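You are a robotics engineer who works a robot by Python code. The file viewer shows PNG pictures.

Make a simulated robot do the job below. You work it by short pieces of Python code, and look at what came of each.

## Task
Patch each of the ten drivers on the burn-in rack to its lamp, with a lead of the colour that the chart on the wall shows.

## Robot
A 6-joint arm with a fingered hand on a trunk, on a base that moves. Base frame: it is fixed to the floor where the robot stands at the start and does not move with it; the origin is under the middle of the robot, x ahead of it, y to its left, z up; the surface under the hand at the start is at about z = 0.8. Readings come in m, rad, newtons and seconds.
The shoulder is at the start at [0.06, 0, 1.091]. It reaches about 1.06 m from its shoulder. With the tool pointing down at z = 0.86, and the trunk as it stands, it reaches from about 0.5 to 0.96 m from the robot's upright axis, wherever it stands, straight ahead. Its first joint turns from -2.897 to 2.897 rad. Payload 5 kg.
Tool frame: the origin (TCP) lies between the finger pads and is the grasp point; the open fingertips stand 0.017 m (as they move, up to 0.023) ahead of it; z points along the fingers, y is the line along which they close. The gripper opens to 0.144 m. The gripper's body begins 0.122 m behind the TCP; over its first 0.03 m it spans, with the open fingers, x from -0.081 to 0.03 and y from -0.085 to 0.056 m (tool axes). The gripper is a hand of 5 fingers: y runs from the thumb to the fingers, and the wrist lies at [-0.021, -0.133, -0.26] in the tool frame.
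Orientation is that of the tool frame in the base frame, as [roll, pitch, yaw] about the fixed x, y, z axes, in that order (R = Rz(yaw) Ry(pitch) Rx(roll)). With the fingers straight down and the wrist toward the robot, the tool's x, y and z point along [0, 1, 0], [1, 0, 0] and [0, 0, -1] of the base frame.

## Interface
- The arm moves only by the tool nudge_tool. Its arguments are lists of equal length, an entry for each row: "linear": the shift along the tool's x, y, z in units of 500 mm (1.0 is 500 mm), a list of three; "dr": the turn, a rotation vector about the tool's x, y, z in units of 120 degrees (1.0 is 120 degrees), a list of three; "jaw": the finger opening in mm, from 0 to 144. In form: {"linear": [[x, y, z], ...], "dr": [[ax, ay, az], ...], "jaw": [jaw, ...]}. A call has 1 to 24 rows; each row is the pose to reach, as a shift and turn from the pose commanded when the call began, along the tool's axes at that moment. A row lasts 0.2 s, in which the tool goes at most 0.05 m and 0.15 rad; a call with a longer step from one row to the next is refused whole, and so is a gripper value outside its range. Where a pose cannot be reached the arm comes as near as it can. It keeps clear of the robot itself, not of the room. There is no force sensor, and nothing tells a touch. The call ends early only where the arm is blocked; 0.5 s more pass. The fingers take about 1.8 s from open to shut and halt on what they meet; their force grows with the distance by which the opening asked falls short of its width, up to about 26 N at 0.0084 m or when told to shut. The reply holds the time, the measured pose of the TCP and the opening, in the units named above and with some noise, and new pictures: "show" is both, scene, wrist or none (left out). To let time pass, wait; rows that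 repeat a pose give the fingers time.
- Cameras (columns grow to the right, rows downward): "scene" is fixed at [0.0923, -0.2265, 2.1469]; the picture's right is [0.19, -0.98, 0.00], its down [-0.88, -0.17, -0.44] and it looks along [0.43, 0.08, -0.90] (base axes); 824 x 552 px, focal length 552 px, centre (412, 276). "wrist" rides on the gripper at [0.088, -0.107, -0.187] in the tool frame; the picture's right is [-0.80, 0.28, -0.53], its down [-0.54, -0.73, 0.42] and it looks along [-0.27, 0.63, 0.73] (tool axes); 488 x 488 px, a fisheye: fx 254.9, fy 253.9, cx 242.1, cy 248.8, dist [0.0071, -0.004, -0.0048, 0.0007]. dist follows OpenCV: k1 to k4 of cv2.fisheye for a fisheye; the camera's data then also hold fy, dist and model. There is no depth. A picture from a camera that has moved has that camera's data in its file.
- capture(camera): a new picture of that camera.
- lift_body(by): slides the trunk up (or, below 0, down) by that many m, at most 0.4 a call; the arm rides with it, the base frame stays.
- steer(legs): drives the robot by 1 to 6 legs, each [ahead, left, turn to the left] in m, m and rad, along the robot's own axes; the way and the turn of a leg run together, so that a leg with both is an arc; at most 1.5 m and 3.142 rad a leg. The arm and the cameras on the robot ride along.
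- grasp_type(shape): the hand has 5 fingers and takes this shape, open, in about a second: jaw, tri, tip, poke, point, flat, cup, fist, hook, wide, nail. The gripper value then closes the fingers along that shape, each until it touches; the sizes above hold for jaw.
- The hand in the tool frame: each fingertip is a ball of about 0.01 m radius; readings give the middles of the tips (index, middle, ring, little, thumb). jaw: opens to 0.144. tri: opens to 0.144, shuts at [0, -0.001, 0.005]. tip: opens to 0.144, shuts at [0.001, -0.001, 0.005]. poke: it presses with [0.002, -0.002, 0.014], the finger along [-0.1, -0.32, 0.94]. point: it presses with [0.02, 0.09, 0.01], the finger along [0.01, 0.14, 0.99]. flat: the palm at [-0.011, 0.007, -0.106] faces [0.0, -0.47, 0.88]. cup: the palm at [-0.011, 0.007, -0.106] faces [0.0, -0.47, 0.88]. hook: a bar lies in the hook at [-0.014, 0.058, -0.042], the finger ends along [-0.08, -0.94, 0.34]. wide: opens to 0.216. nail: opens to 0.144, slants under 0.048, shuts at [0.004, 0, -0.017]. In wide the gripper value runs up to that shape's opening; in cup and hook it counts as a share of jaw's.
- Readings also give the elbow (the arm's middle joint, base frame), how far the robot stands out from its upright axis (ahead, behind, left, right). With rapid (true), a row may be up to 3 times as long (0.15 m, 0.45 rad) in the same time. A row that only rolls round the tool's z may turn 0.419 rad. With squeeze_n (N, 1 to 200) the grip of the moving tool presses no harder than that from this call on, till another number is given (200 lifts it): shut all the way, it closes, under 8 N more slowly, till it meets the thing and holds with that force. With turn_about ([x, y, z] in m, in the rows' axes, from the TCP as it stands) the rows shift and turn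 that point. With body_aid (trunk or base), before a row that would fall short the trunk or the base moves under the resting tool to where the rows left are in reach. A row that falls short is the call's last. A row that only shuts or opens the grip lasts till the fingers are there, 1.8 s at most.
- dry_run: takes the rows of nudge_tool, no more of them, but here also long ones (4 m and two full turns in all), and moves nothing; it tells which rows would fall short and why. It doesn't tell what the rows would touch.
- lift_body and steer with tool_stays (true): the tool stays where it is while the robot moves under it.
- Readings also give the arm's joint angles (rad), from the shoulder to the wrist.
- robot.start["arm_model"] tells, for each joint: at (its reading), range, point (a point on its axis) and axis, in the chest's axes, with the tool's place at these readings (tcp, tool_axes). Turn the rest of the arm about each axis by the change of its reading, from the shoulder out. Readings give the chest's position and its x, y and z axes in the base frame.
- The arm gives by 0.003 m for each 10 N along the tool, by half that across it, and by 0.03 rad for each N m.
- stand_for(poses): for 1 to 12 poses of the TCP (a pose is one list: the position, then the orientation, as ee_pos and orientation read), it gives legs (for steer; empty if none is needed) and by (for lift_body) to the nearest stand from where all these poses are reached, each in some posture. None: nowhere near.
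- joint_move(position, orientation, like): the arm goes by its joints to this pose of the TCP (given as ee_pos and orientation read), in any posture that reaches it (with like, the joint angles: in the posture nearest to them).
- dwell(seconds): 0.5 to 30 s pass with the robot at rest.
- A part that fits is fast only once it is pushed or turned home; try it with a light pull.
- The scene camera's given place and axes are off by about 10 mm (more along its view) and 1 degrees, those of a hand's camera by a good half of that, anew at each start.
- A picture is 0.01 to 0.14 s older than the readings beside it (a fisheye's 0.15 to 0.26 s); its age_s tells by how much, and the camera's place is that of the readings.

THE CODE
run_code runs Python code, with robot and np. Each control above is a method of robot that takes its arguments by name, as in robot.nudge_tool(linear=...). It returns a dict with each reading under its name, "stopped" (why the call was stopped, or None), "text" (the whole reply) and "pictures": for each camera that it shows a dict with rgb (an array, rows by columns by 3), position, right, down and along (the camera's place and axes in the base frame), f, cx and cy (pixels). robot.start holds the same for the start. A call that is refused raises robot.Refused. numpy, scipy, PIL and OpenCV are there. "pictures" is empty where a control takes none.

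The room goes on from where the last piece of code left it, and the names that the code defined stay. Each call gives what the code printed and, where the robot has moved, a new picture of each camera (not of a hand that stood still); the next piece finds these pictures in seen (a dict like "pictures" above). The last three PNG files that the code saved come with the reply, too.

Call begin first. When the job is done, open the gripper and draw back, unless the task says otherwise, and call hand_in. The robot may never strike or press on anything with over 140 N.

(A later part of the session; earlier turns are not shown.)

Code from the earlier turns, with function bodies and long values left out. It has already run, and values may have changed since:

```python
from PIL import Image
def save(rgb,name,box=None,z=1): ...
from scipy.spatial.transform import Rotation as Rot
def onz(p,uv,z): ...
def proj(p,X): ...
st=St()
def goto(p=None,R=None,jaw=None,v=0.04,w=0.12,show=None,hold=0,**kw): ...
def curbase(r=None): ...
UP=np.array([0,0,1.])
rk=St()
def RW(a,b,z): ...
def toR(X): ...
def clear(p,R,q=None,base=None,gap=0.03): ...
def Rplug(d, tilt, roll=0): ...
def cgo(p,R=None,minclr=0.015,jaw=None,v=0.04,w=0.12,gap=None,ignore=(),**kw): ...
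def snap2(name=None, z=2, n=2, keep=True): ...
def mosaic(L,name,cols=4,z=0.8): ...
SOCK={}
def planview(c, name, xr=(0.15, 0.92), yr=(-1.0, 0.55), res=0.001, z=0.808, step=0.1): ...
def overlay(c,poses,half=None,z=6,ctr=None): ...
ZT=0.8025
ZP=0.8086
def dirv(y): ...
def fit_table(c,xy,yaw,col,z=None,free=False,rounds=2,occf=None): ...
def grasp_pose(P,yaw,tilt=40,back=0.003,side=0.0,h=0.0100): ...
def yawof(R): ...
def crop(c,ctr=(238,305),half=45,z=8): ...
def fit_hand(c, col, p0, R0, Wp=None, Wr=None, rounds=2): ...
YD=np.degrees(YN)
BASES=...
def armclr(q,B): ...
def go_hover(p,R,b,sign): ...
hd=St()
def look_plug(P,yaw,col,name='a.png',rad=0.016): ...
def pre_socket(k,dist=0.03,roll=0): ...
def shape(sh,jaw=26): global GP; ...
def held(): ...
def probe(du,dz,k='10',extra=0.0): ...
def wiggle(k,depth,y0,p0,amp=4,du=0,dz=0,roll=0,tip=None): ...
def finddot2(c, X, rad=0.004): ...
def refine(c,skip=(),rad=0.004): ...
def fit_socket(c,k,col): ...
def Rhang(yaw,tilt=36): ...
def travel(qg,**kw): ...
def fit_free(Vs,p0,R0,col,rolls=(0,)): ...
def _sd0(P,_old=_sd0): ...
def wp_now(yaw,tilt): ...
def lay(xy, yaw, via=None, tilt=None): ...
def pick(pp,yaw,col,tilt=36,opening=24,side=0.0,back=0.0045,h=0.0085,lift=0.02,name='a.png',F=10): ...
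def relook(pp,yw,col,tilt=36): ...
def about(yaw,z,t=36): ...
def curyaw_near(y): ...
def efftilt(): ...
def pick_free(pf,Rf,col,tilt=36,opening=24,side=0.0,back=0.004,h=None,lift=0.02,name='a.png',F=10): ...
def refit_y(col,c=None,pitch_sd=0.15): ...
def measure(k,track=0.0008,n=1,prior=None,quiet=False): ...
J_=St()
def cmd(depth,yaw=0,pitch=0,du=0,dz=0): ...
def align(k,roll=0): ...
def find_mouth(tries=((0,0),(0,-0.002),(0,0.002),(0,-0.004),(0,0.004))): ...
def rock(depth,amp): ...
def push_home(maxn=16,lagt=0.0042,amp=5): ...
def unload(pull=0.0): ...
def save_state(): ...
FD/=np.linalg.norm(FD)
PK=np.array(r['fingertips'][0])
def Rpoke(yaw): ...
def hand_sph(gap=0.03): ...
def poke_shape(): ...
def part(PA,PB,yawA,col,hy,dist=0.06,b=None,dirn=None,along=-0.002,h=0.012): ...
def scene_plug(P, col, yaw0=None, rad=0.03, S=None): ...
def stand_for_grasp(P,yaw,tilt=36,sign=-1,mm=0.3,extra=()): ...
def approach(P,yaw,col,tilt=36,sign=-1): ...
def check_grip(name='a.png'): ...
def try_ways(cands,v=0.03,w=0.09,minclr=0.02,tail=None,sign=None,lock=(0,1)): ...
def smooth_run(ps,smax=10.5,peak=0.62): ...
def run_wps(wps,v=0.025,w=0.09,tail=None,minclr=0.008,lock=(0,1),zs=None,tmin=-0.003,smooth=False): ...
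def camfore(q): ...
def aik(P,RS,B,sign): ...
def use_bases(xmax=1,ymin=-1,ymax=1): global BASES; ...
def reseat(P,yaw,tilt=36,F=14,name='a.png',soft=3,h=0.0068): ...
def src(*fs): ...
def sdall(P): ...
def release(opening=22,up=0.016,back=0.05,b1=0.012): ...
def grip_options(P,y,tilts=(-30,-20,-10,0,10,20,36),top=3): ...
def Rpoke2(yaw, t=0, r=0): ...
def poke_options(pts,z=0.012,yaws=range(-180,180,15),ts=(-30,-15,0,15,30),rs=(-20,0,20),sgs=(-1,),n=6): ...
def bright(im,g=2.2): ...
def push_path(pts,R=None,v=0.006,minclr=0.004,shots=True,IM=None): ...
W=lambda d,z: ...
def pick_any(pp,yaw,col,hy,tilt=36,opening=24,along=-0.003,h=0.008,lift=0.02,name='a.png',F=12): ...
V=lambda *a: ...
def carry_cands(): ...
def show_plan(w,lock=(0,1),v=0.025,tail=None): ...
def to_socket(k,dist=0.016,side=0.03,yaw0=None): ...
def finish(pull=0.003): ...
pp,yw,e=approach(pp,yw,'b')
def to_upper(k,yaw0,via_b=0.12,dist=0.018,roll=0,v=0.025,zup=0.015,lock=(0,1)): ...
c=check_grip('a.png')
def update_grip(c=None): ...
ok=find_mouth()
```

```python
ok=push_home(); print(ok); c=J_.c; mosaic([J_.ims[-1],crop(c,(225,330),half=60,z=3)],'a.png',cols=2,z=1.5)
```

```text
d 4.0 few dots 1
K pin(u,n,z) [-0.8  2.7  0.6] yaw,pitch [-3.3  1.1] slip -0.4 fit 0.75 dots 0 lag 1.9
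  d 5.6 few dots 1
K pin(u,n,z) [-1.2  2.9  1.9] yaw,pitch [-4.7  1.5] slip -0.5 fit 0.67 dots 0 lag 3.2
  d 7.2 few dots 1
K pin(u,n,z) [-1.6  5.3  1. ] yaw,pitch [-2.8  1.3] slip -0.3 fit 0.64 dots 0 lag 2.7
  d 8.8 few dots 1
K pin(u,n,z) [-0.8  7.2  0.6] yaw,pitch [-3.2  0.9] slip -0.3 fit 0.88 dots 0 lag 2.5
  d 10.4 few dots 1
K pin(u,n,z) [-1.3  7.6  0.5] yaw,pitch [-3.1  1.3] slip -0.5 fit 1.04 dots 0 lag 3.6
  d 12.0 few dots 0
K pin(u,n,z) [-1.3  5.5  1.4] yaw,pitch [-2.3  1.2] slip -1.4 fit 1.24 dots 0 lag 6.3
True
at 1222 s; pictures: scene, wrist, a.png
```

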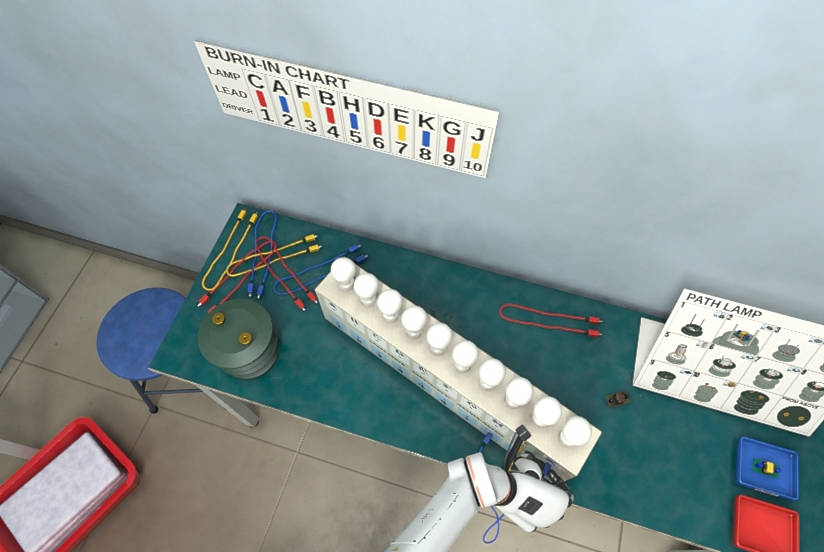

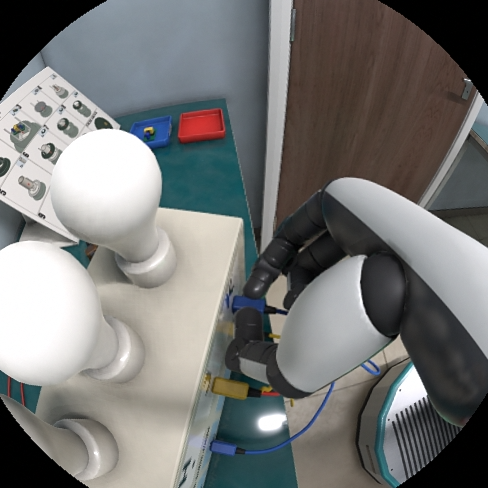

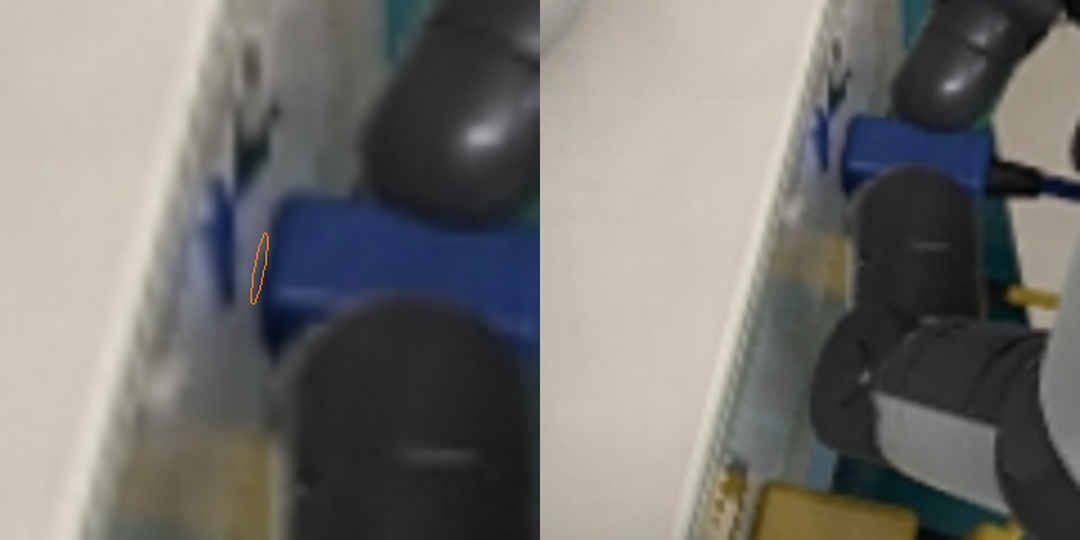

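```python
J_.c['lag']=0.0045; unload(pull=0.003); IM=[crop(J_.pulled,(240,300),half=30,z=6)]
if J_.pulled['off'][1]>0.0052:
    release(); c=J_.after; x,y=proj(c,SOCK[J_.k]-rk.n*0.013).astype(int); IM+=[J_.ims[-1],crop(c,(x,y),half=30,z=6)]; save_state()
mosaic(IM,'a.png',cols=3,z=1.2)
```

```text
pull few dots 1
K pin(u,n,z) [-0.7  6.7  1.5] yaw,pitch [-0.7  1. ] slip 0.7 fit 0.93 dots 0 lag -3.5
{'rack': 0.021, 'plugs': 0.025}
K gap to face 1.1 mm roll,pitch,yaw [ 2.8 -1.9  2.8] fit 0.80 dots ['7', 'H']
at 1236 s; pictures: scene, wrist, a.png
```

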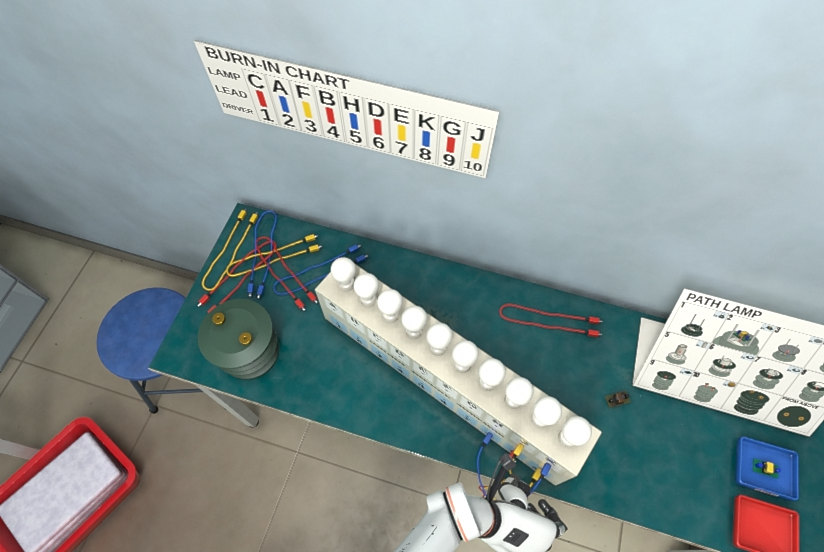

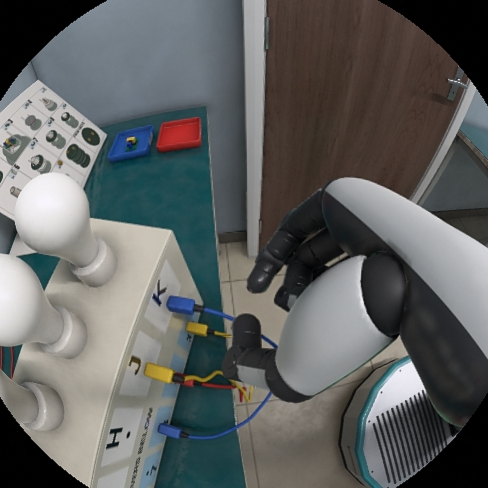

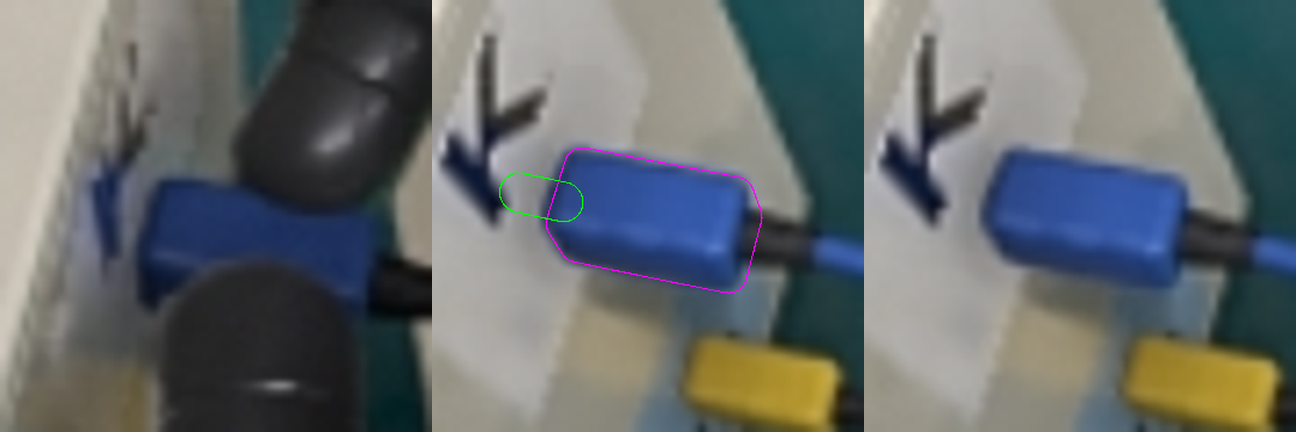

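```python
use_bases()
goto(st.p-rk.n*0.03+UP*0.05,v=0.015)
def stand_for_poses(PS,mm=0.3,sign=-1,ac=0.035):
    B=np.vstack([curbase(),BASES]); m=np.min([np.where(armclr(q,B)>ac,m,-1) for q,m in [aik(p,R,B,sign) for p,R in PS]],0)
    cost=np.linalg.norm(B[:,:2]-B[0,:2],axis=1)+0.2*(np.abs(B[:,3]-B[0,3])>0.02)+3*np.clip(mm-m,0,None)+100*(m<0.08); k=cost.argmin(); print('stand',B[k],m[k].round(2)); assert m[k]>0.08
    return B[k]
PS=[(V(0.76,0.25,0.87),Rplug(dirv(np.radians(70)),0)),(V(0.76,0.33,0.87),Rplug(dirv(np.radians(45)),10))]
for p,R in PS: print(clear(p,R,gap=0.022))
b=stand_for_poses(PS); go_hover(*PS[0],b,-1); c1=snap2(n=3); cgo(*PS[1]); c2=snap2(n=3)
save(c1['rgb'],'w1.png',None,2); save(c2['rgb'],'w2.png',None,2)
im=[np.array(planview(c,None,xr=(0.53,0.92),yr=(0.05,0.47),res=0.0005,z=0.806,step=0.05)) for c in (c1,c2)]; mosaic([bright(x,1.6) for x in im],'a.png',cols=2,z=1)
```

```text
{'table': 0.079, 'rack': 0.133, 'lamps': 0.148, 'plamp': 0.101, 'wall': 0.058, 'sheet': 0.914, 'plugs': 0.658}
{'table': 0.079, 'rack': 0.179, 'lamps': 0.199, 'plamp': 0.097, 'wall': 0.08, 'sheet': 0.977, 'plugs': 0.696}
stand [-0.04   0.06   0.     1.175] 0.34
at 1252 s; pictures: scene, wrist, w1.png, w2.png, a.png
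```

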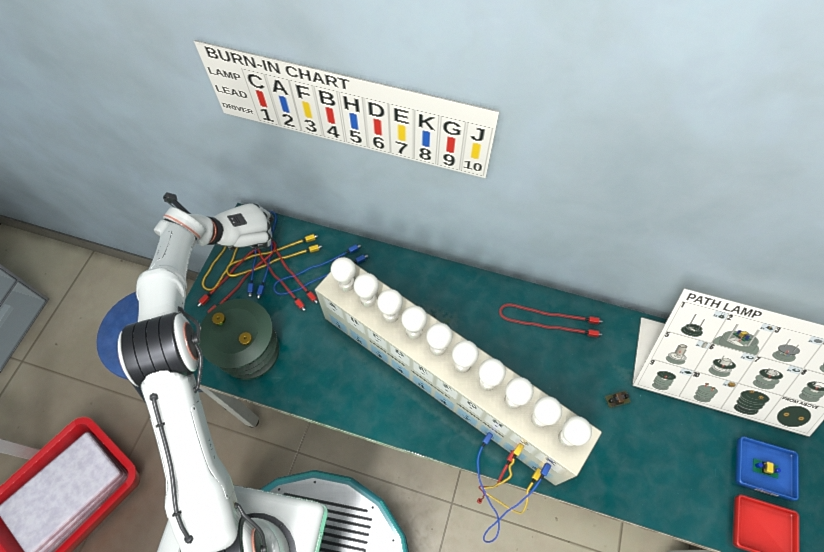

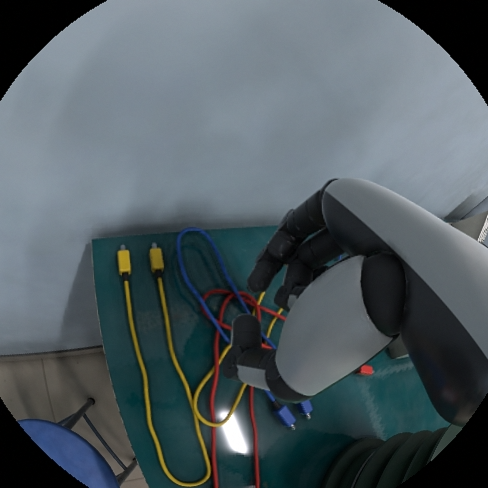

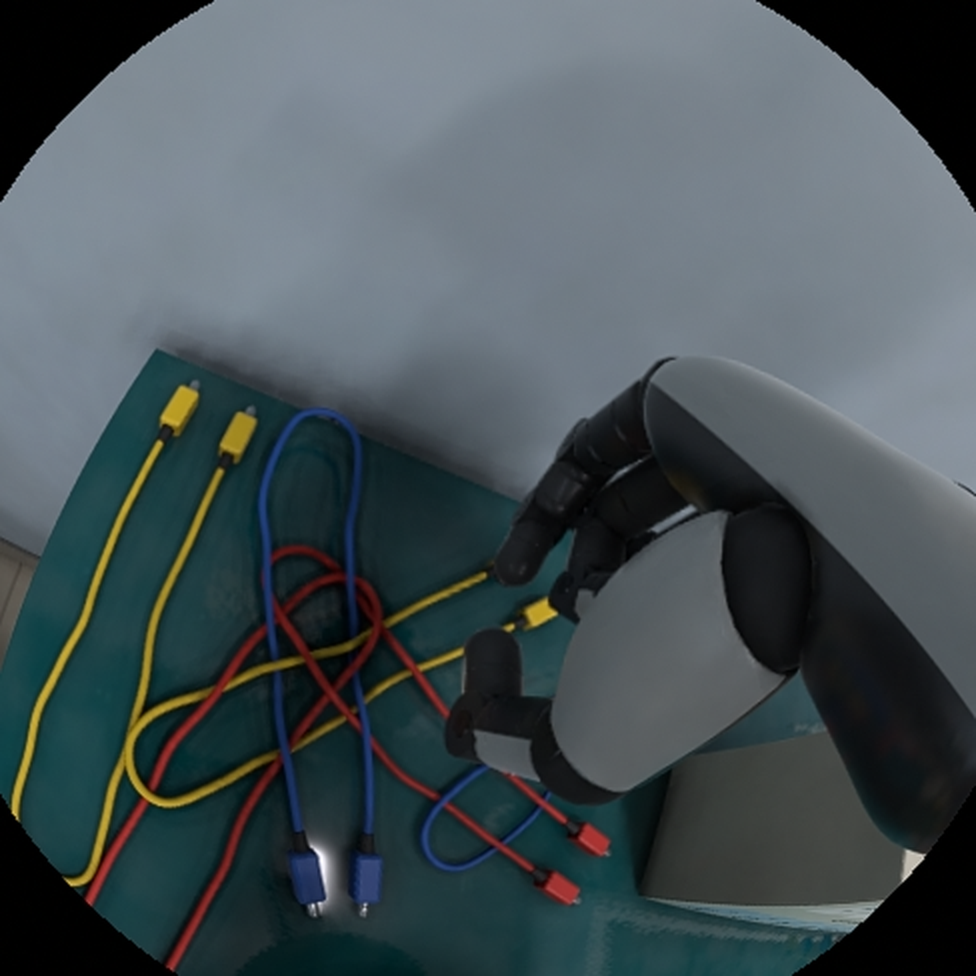

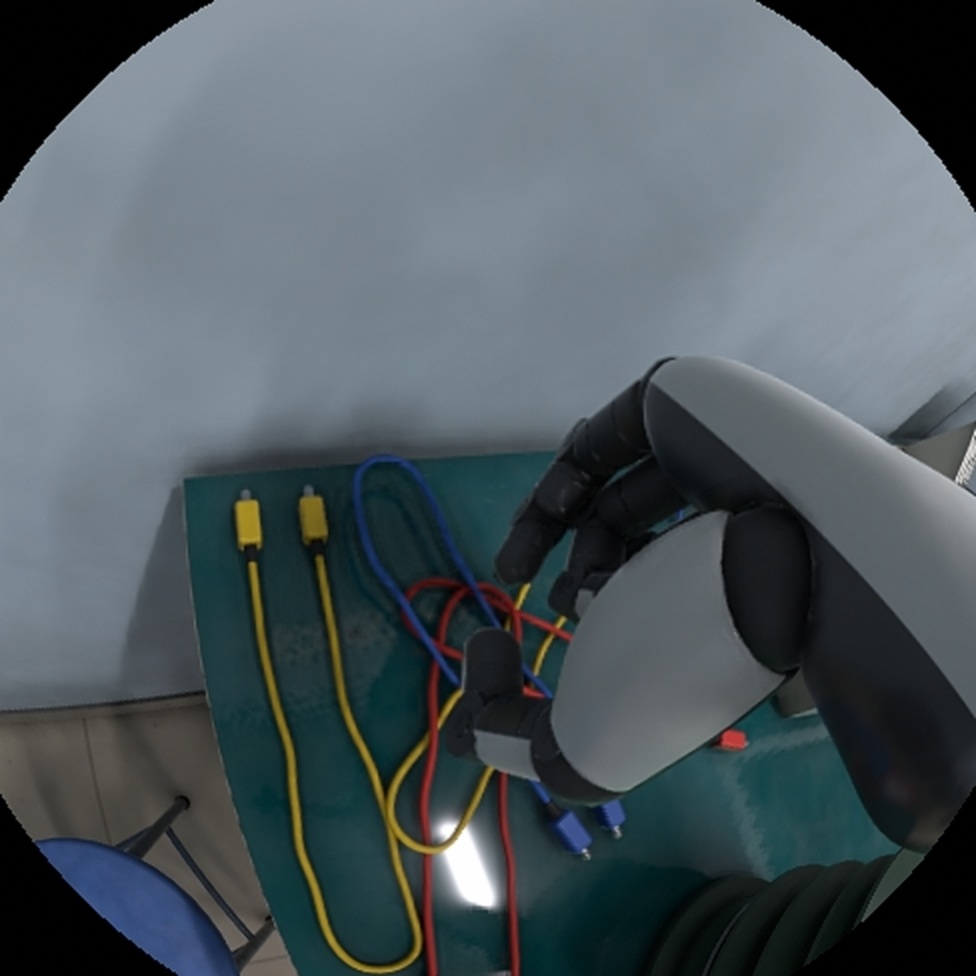

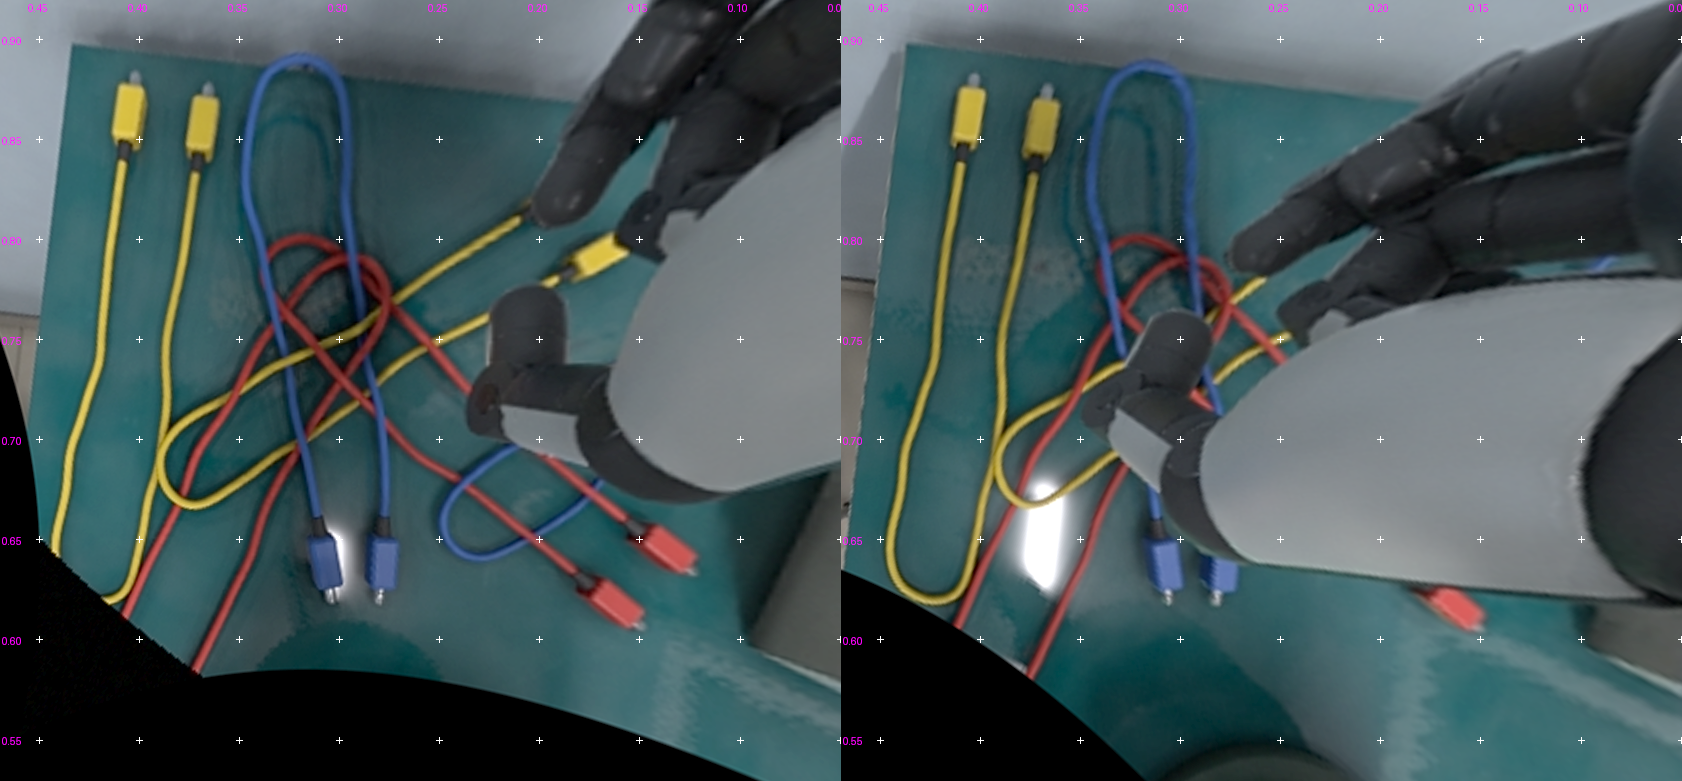

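```python
Image.fromarray(bright(crop(c1,(140,340),half=85,z=6),1.9)).save('a.png')
Image.fromarray(bright(crop(c2,(225,370),half=85,z=6),1.9)).save('b.png')
```

```text
at 1252 s; pictures: a.png, b.png
```

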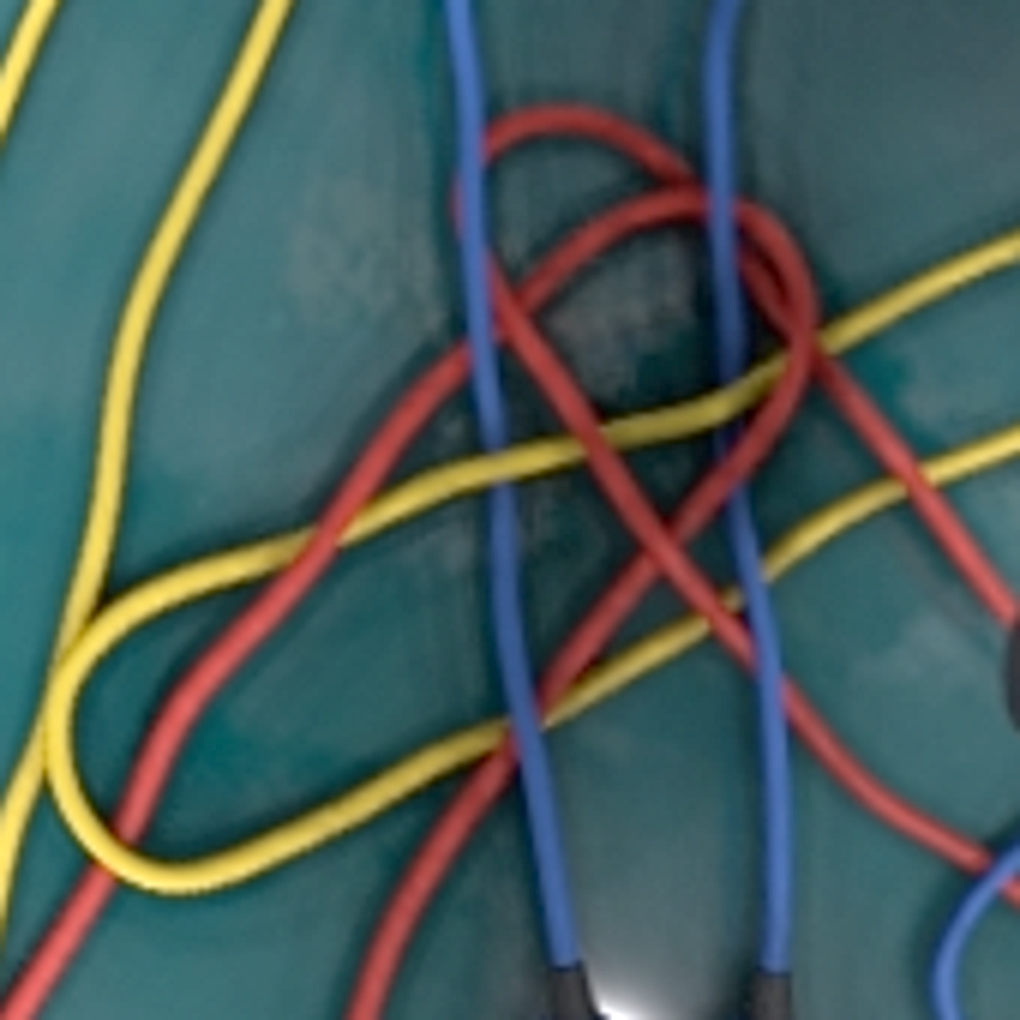

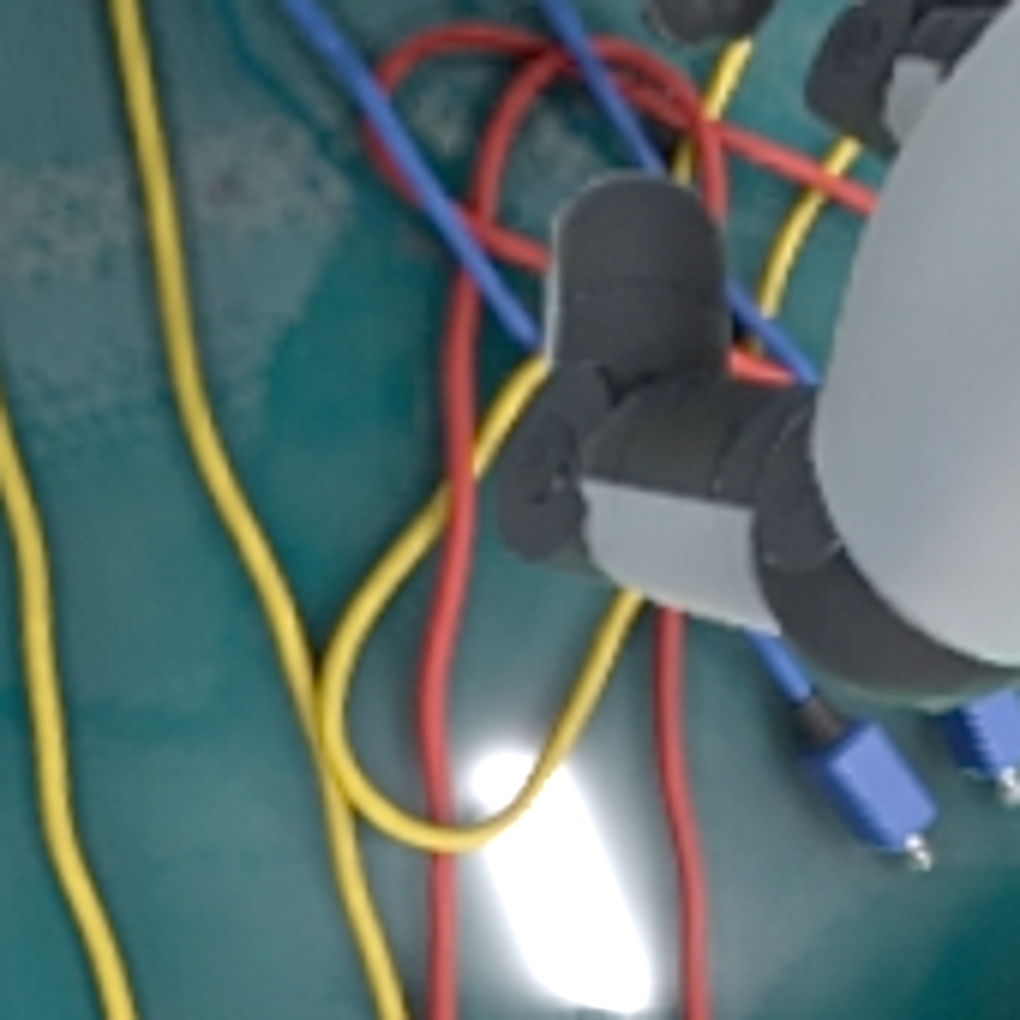

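```python
BL,RL,e1=fit_table(c1,(0.640,0.307),np.radians(190),'b'); BR,RR_,e2=fit_table(c1,(0.638,0.279),np.radians(180),'b'); print(BL,np.degrees(yawof(RL)),e1,BR,np.degrees(yawof(RR_)),e2)
Image.fromarray(bright(overlay(c1,[(BL,RL),(BR,RR_)],half=45,z=8),1.7)).save('a.png')
o=poke_options([(0.675,0.295),(0.64,0.29),(0.64,0.245)],ts=(-15,0,15),rs=(-10,0,10))
for x in grip_options(BL[:2],np.degrees(yawof(RL)),tilts=(10,15,20,25,30))[:6]: print(x)
```

```text
[0.6405 0.3089 0.8086] -169.75307457482043 0.6958163320040279 [0.6401 0.2805 0.8086] 177.16635521086943 0.535444133192072
(np.float64(0.054), 0, 15, 0, 1, 0.05, 0.004, np.float64(0.47), [0.0, 0.2, 0.0, 1.16], 46)
(np.float64(0.054), 0, 15, 0, -1, 0.05, 0.004, np.float64(0.47), [0.0, 0.2, 0.0, 1.16], 46)
(0.051, 0, 10, 0, 1, 0.036, 0.004, np.float64(0.58), [0.0, 0.15, 0.0, 1.16], 64)
(0.051, 0, 10, 0, -1, 0.036, 0.004, np.float64(0.58), [0.0, 0.15, 0.0, 1.16], 64)
(np.float64(0.05), 0, 20, 0, 1, 0.048, 0.004, np.float64(0.33), [0.0, 0.2, 0.0, 1.16], 18)
(np.float64(0.05), 0, 20, 0, -1, 0.048, 0.004, np.float64(0.33), [0.0, 0.2, 0.0, 1.16], 18)
at 1252 s; pictures: a.png
```

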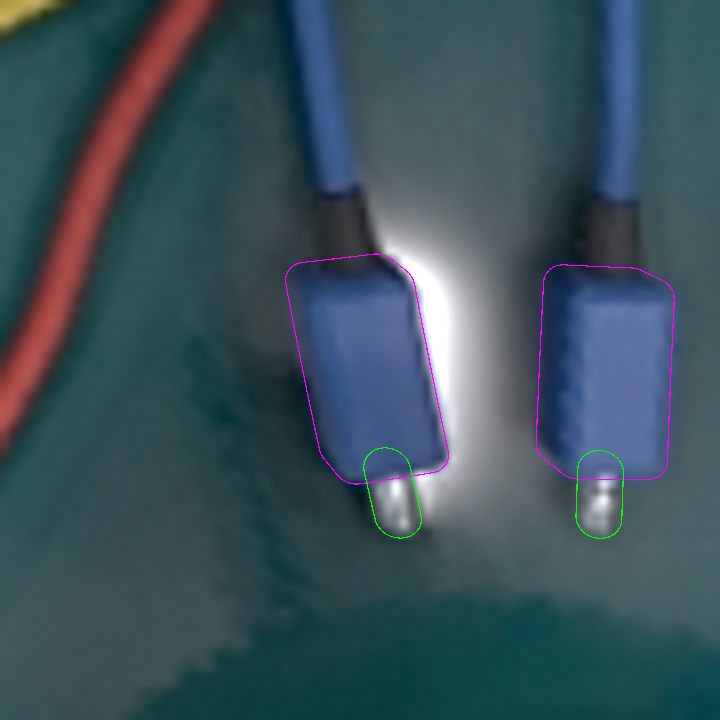

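```python
o=poke_options([(0.675,0.295),(0.64,0.29),(0.64,0.245)],ts=(-30,-15,0,15,30),rs=(-20,0,15,30),n=10)
print()
o=poke_options([(0.675,0.295),(0.64,0.298),(0.64,0.34)],ts=(-30,-15,0,15,30),rs=(-20,0,15,30),n=6)
```

```text
(0.049, -150, 0, 30, -1, 0.041, 0.005, 0.51, [0.0, 0.2, 0.0, 1.16], 35)
   (0.049, -165, 0, 30, -1, 0.043, 0.005, 0.52, [0.0, 0.25, 0.0, 1.16], 46)
   (0.046, 165, 15, 30, -1, 0.052, 0.005, 0.53, [0.0, 0.0, 0.0, 1.16], 42)
   (0.042, -180, 0, 30, -1, 0.033, 0.005, 0.56, [0.0, 0.1, 0.0, 1.16], 58)
   (0.04, -180, 15, 30, -1, 0.042, 0.005, 0.3, [0.0, 0.05, 0.0, 1.16], 15)
   (0.039, 165, 0, 30, -1, 0.03, 0.005, 0.59, [-0.02, 0.24, 0.0, 1.18], 89)
   (0.039, 150, 0, 30, -1, 0.03, 0.005, 0.58, [-0.02, 0.29, 0.0, 1.18], 102)
   (0.039, 15, -30, 0, -1, 0.04, 0.004, 0.18, [-0.05, 0.35, 0.0, 1.16], 1)
   (0.037, 30, -30, 0, -1, 0.029, 0.004, 0.47, [-0.05, 0.35, 0.0, 1.16], 38)
   (0.037, -135, 0, 30, -1, 0.028, 0.005, 0.49, [0.0, 0.25, 0.0, 1.09], 22)

   (0.049, -135, 0, 30, -1, 0.049, 0.005, 0.51, [0.0, 0.15, 0.0, 1.16], 22)
   (0.049, -150, 0, 30, -1, 0.052, 0.005, 0.51, [-0.02, 0.29, 0.0, 1.18], 35)
   (0.048, 30, -30, 0, -1, 0.046, 0.004, 0.47, [-0.05, 0.35, 0.0, 1.16], 38)
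   (0.048, -165, 0, 30, -1, 0.039, 0.005, 0.52, [0.0, 0.25, 0.0, 1.16], 46)
   (0.048, -165, 0, 15, -1, 0.037, 0.004, 0.46, [0.0, 0.15, 0.0, 1.16], 33)
   (0.046, 165, 15, 30, -1, 0.053, 0.005, 0.53, [0.0, 0.0, 0.0, 1.16], 49)
at 1252 s; pictures: none, as the robot has not moved
```

```python
Rp=Rpoke2(195,0,28); fd=Rp@FD; print(fd)
cgo(st.p+V(-0.04,-0.04,0.17),v=0.03); poke_shape()
PP=lambda x,y,z,R=None:V(x,y,ZT+z)-(Rp if R is None else R)@PK
PS=[(PP(0.68,0.30,0.05),Rp),(PP(0.672,0.295,0.012),Rp),(PP(0.64,0.24,0.012),Rp)]
for p,R in PS: print({k:v for k,v in clear(p,R).items() if v<0.08})
b=stand_for_poses(PS,mm=0.4); go_hover(*PS[0],b,-1); c=snap2(n=2)
BL,RL,e1=fit_table(c,BL[:2],yawof(RL),'b'); BR,RR_,e2=fit_table(c,BR[:2],yawof(RR_),'b'); print(BL,np.degrees(yawof(RL)),e1,BR,np.degrees(yawof(RR_)),e2)
Image.fromarray(bright(overlay(c,[(BL,RL),(BR,RR_)],half=45,z=8),1.7)).save('a.png')
```

```text
[ 0.1215 -0.4535 -0.8829]
{'table': 0.043, 'wall': 0.068}
{'table': 0.005, 'plamp': 0.065, 'wall': 0.076}
{'table': 0.005, 'rack': 0.053, 'plamp': 0.054}
stand [-0.02   0.06   0.     1.175] 0.45
[0.6399 0.3108 0.8086] -167.0741674324281 0.6755233154911101 [0.6398 0.2829 0.8086] 179.25926637865768 0.5951145568068396
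at 1270 s; pictures: scene, wrist, a.png
```

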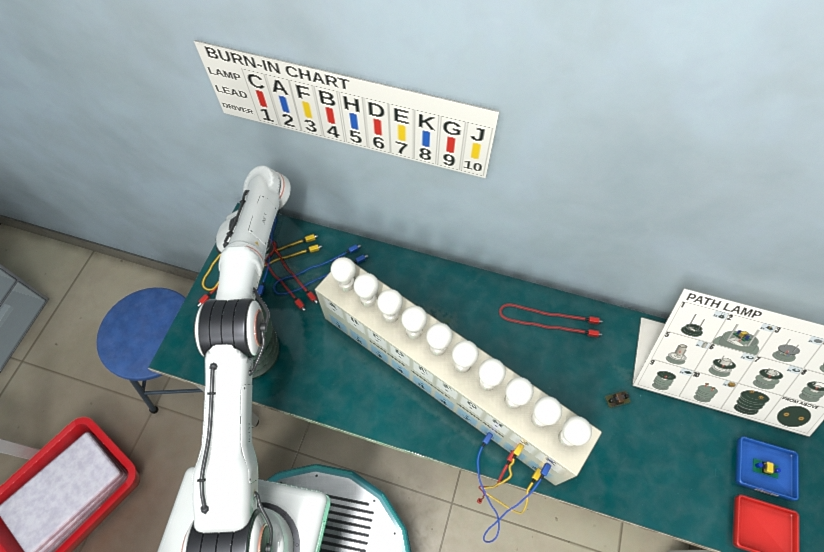

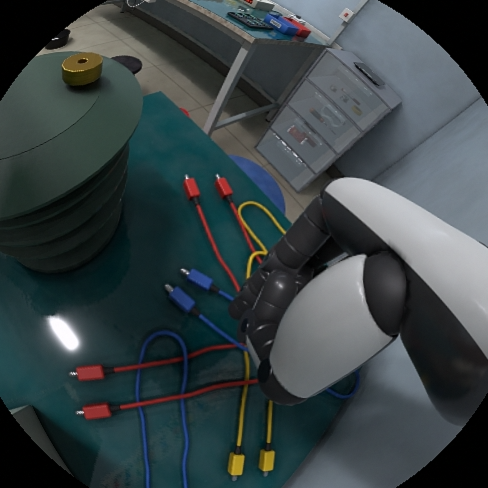

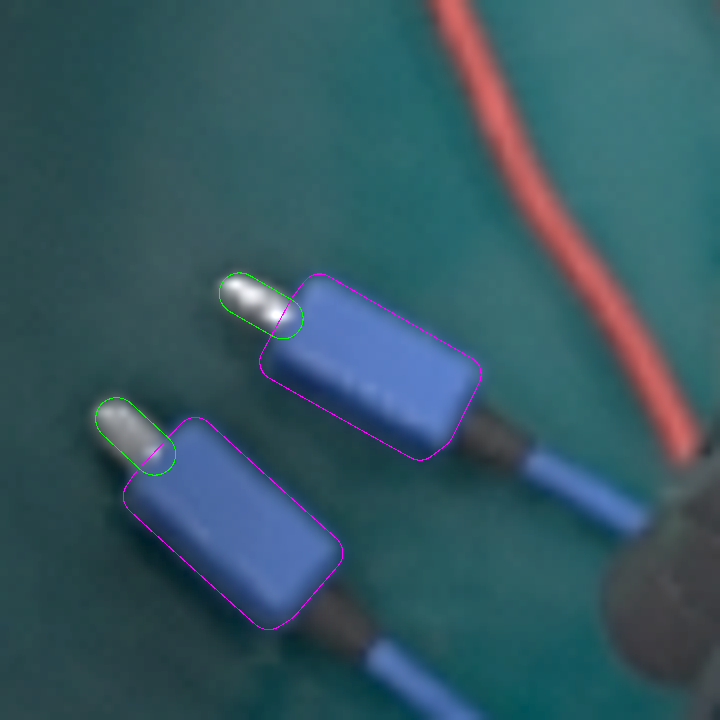

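```python
push_path([(0.668,0.301,0.03)],v=0.012,shots=False)
IM=push_path([(0.668,0.297,0.0115),(0.650,0.294,0.0115)],v=0.004); IM=push_path([(0.644,0.280,0.0115),(0.643,0.254,0.0115)],v=0.005,IM=IM)
IM=push_path([(0.643,0.260,0.014)],v=0.005,IM=IM,shots=False); IM=push_path([(0.66,0.28,0.06)],v=0.01,IM=IM); mosaic(IM,'a.png',cols=5,z=0.7)
```

```text
[0.668 0.301 0.03 ] err [ 0.0003 -0.0004 -0.0002]
[0.668 0.297 0.012] err [ 0.0009 -0.0006 -0.    ]
[0.65  0.294 0.012] err [ 0.0005  0.0017 -0.0004]
[0.644 0.28  0.012] err [ 0.0008 -0.0001  0.0009]
[0.643 0.254 0.012] err [ 0.0017 -0.0005  0.0001]
[0.643 0.26  0.014] err [ 0.0019 -0.0001  0.0002]
[0.66 0.28 0.06] err [ 0.0011 -0.0004 -0.0004]
at 1287 s; pictures: scene, wrist, a.png
```

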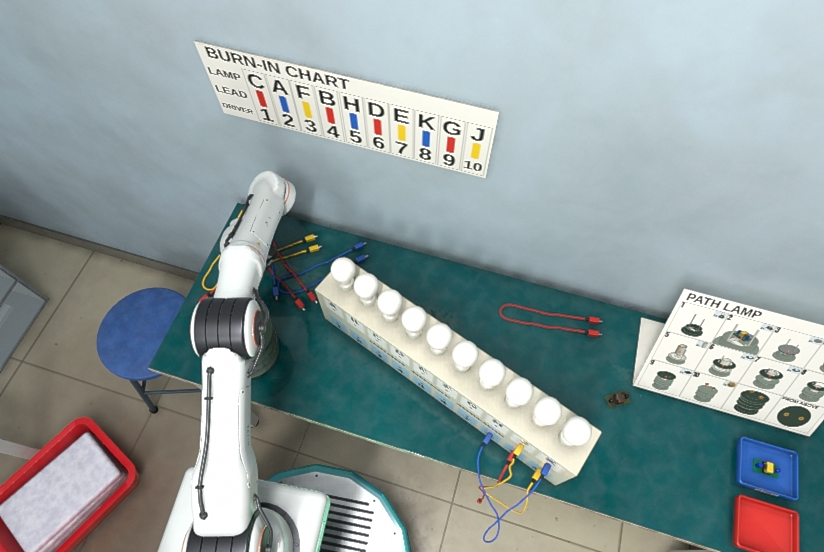

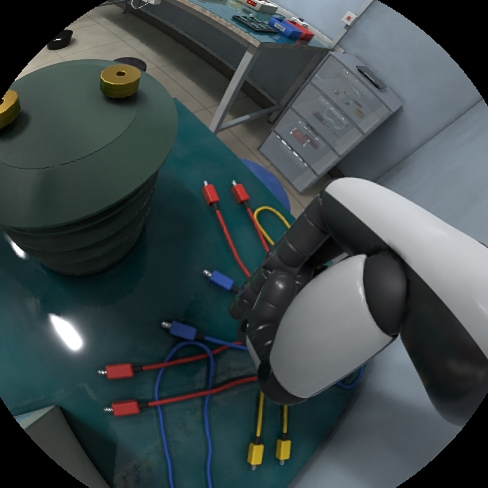

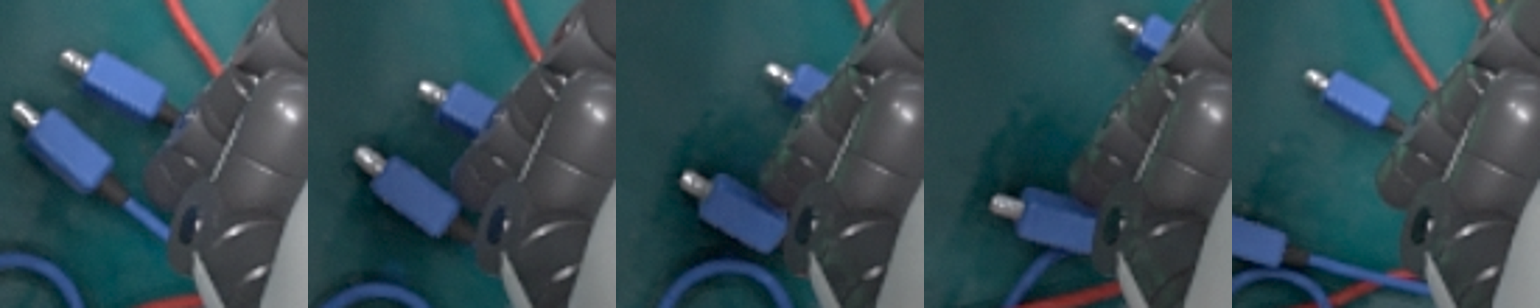

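```python
c=snap2(n=1); BL,RL,e1=fit_table(c,BL[:2],yawof(RL),'b'); print(BL,np.degrees(yawof(RL)),e1, onz(c,(182,331),ZP))
cgo(st.p+V(0.02,0,0.10),v=0.025); shape('nail',26)
yw=yawof(RL); T=15
p,R=grasp_pose(BL,yw,T); ph=p+UP*0.03-dirv(yw)*0.02
b=stand_for_poses([(p,R),(ph,R),(p+V(0.05,-0.02,0.3),R)],mm=0.35); go_hover(ph,R,b,-1); pp,yw,e=look_plug(BL,yw,'b')
```

```text
[0.639  0.3105 0.8086] -167.74465274552574 0.6896436606155438 [0.6413 0.2404 0.8086]
stand [0.   0.15 0.   1.16] -0.51
Traceback (most recent call last):
  File "code148", line 5, in <module>
    b=stand_for_poses([(p,R),(ph,R),(p+V(0.05,-0.02,0.3),R)],mm=0.35); go_hover(ph,R,b,-1); pp,yw,e=look_plug(BL,yw,'b')
  File "code142", line 5, in stand_for_poses
    cost=np.linalg.norm(B[:,:2]-B[0,:2],axis=1)+0.2*(np.abs(B[:,3]-B[0,3])>0.02)+3*np.clip(mm-m,0,None)+100*(m<0.08); k=cost.argmin(); print('stand',B[k],m[k].round(2)); assert m[k]>0.08
                                                                                                                                                                                 ^^^^^^^^^
AssertionError
at 1293 s; pictures: scene, wrist
```

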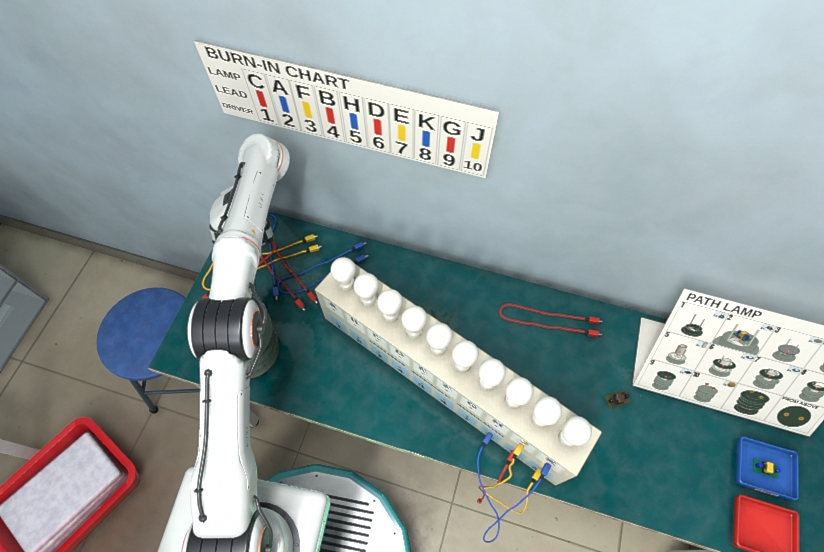

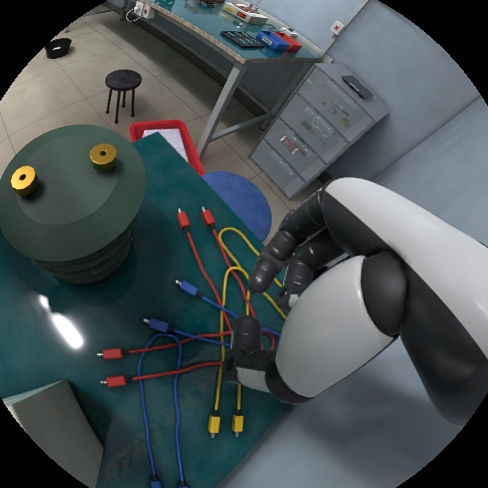

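```python
T=12; p,R=grasp_pose(BL,yw,T); ph=p+UP*0.03-dirv(yw)*0.02; RY=lambda y,t,r=0:Rplug(dirv(np.radians(y)),t,r)
LIFT=[(V(0.675,0.30,0.95),165,10),(V(0.71,0.28,1.15),130,5),(V(0.71,0.26,1.34),120,0)]
b=stand_for_poses([(p,R),(ph,R)]+[(a,RY(y,t)) for a,y,t in LIFT],mm=0.35); go_hover(ph,R,b,-1); pp,yw,e=look_plug(BL,yw,'b')
```

```text
stand [-0.02   0.285  0.     1.175] 0.15
plug [0.6405 0.3098 0.8086] yaw -166.8 fit 0.91 moved [ 0.0016 -0.0007]
at 1302 s; pictures: scene, wrist, a.png
```

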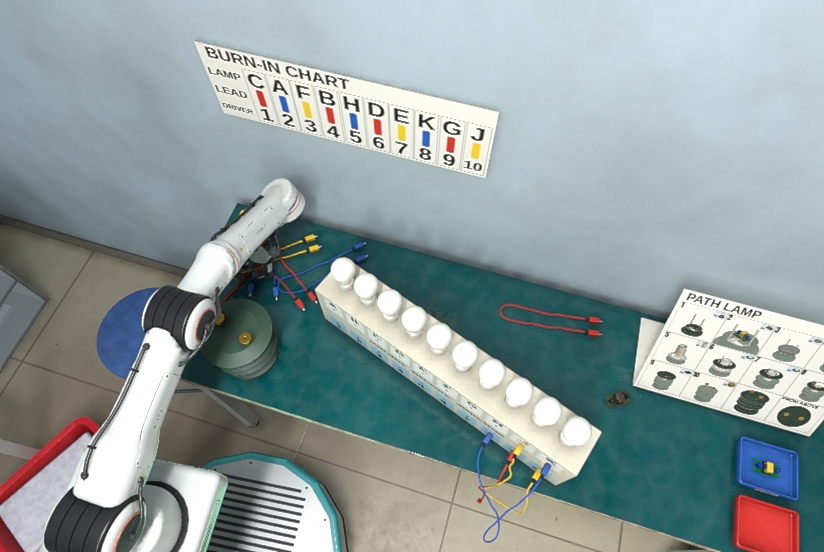

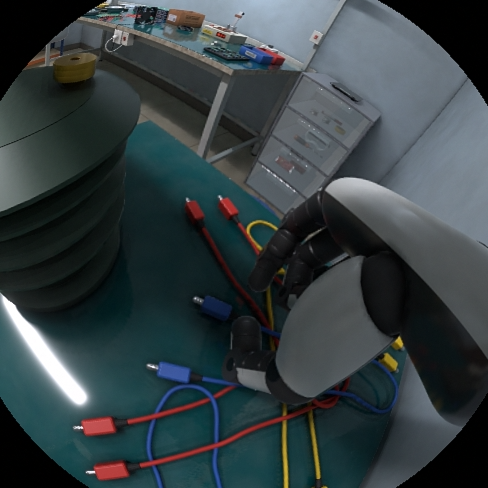

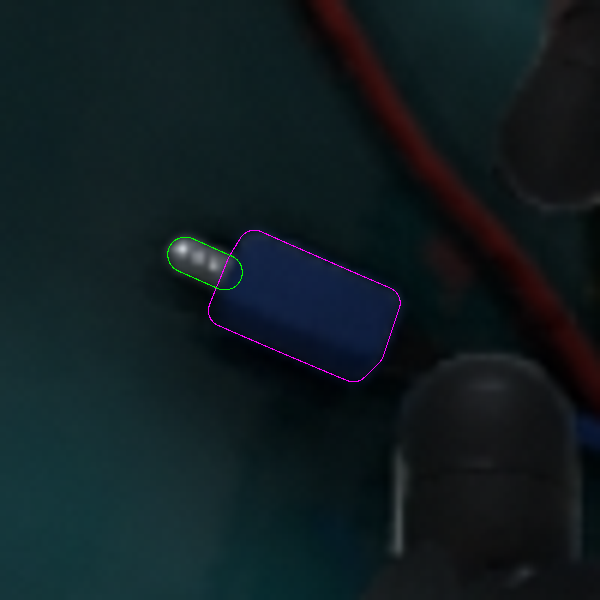

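```python
pick_any(pp,yw,'b',193,12,opening=22,along=-0.002,h=0.008,F=14)
mosaic([bright(x,2.5) for x in hd.ims],'a.png',cols=3,z=0.6)
```

```text
in hand [ 0.0066 -0.0014 -0.014 ] [-3.3 -0.  -0.7] fit 1.29 balls in plug axes [-0.0016 -0.0159  0.0003] [-0.0041  0.0141  0.0037]
zerr 0.0005 gap 0.0091 0.0084 lifted [ 0.0069 -0.0008 -0.0137] fit 1.44
at 1311 s; pictures: scene, wrist, a.png
```

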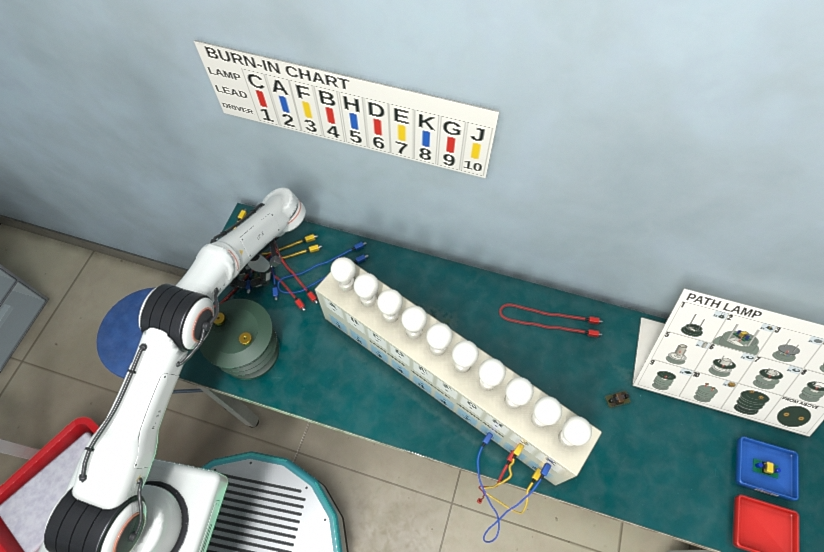

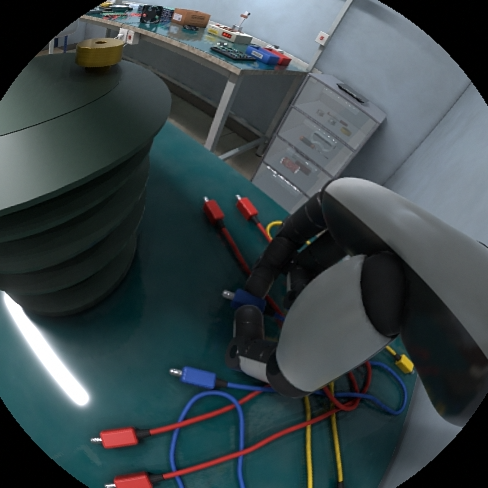

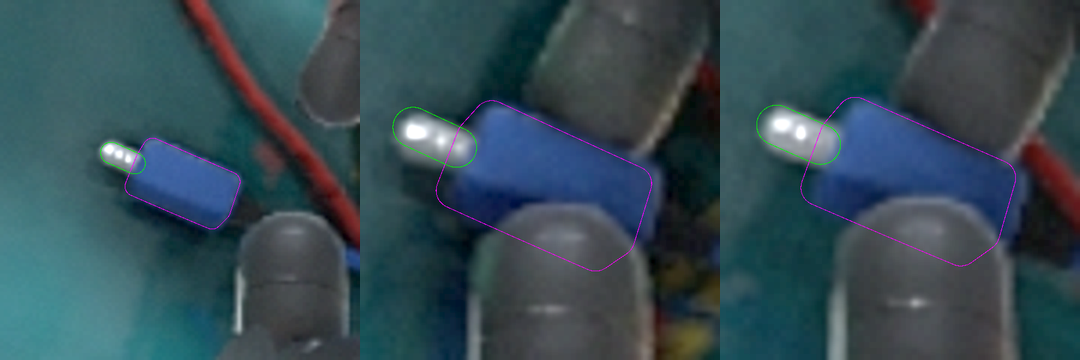

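```python
IM=[]; cur=[193,12]
def step(pos,yaw,tilt,v=0.008,smooth=False,lock=(0,1),shot=True):
    run_wps([wp_now(*cur),(V(*pos),yaw,tilt)],v=v,lock=lock,smooth=smooth); cur[:]=[yaw,tilt]
    if shot: IM.append(snap2(n=1)['rgb']); print('gap',st.last['finger_gap'])
step((0.655,0.305,0.89),180,10); step((0.675,0.30,0.97),160,8); step((0.69,0.29,1.05),140,5)
mosaic([bright(x,1.6) for x in IM],'a.png',cols=3,z=1.2)
```

```text
plan ((0.03, 0.3), []) 10 {'table': 0.03, 'plamp': 0.057}
gap 0.0083
plan ((0.02, 0.3), []) 11 {}
gap 0.0083
plan ((0.0, 0.3), []) 11 {}
gap 0.0076
at 1321 s; pictures: scene, wrist, a.png
```

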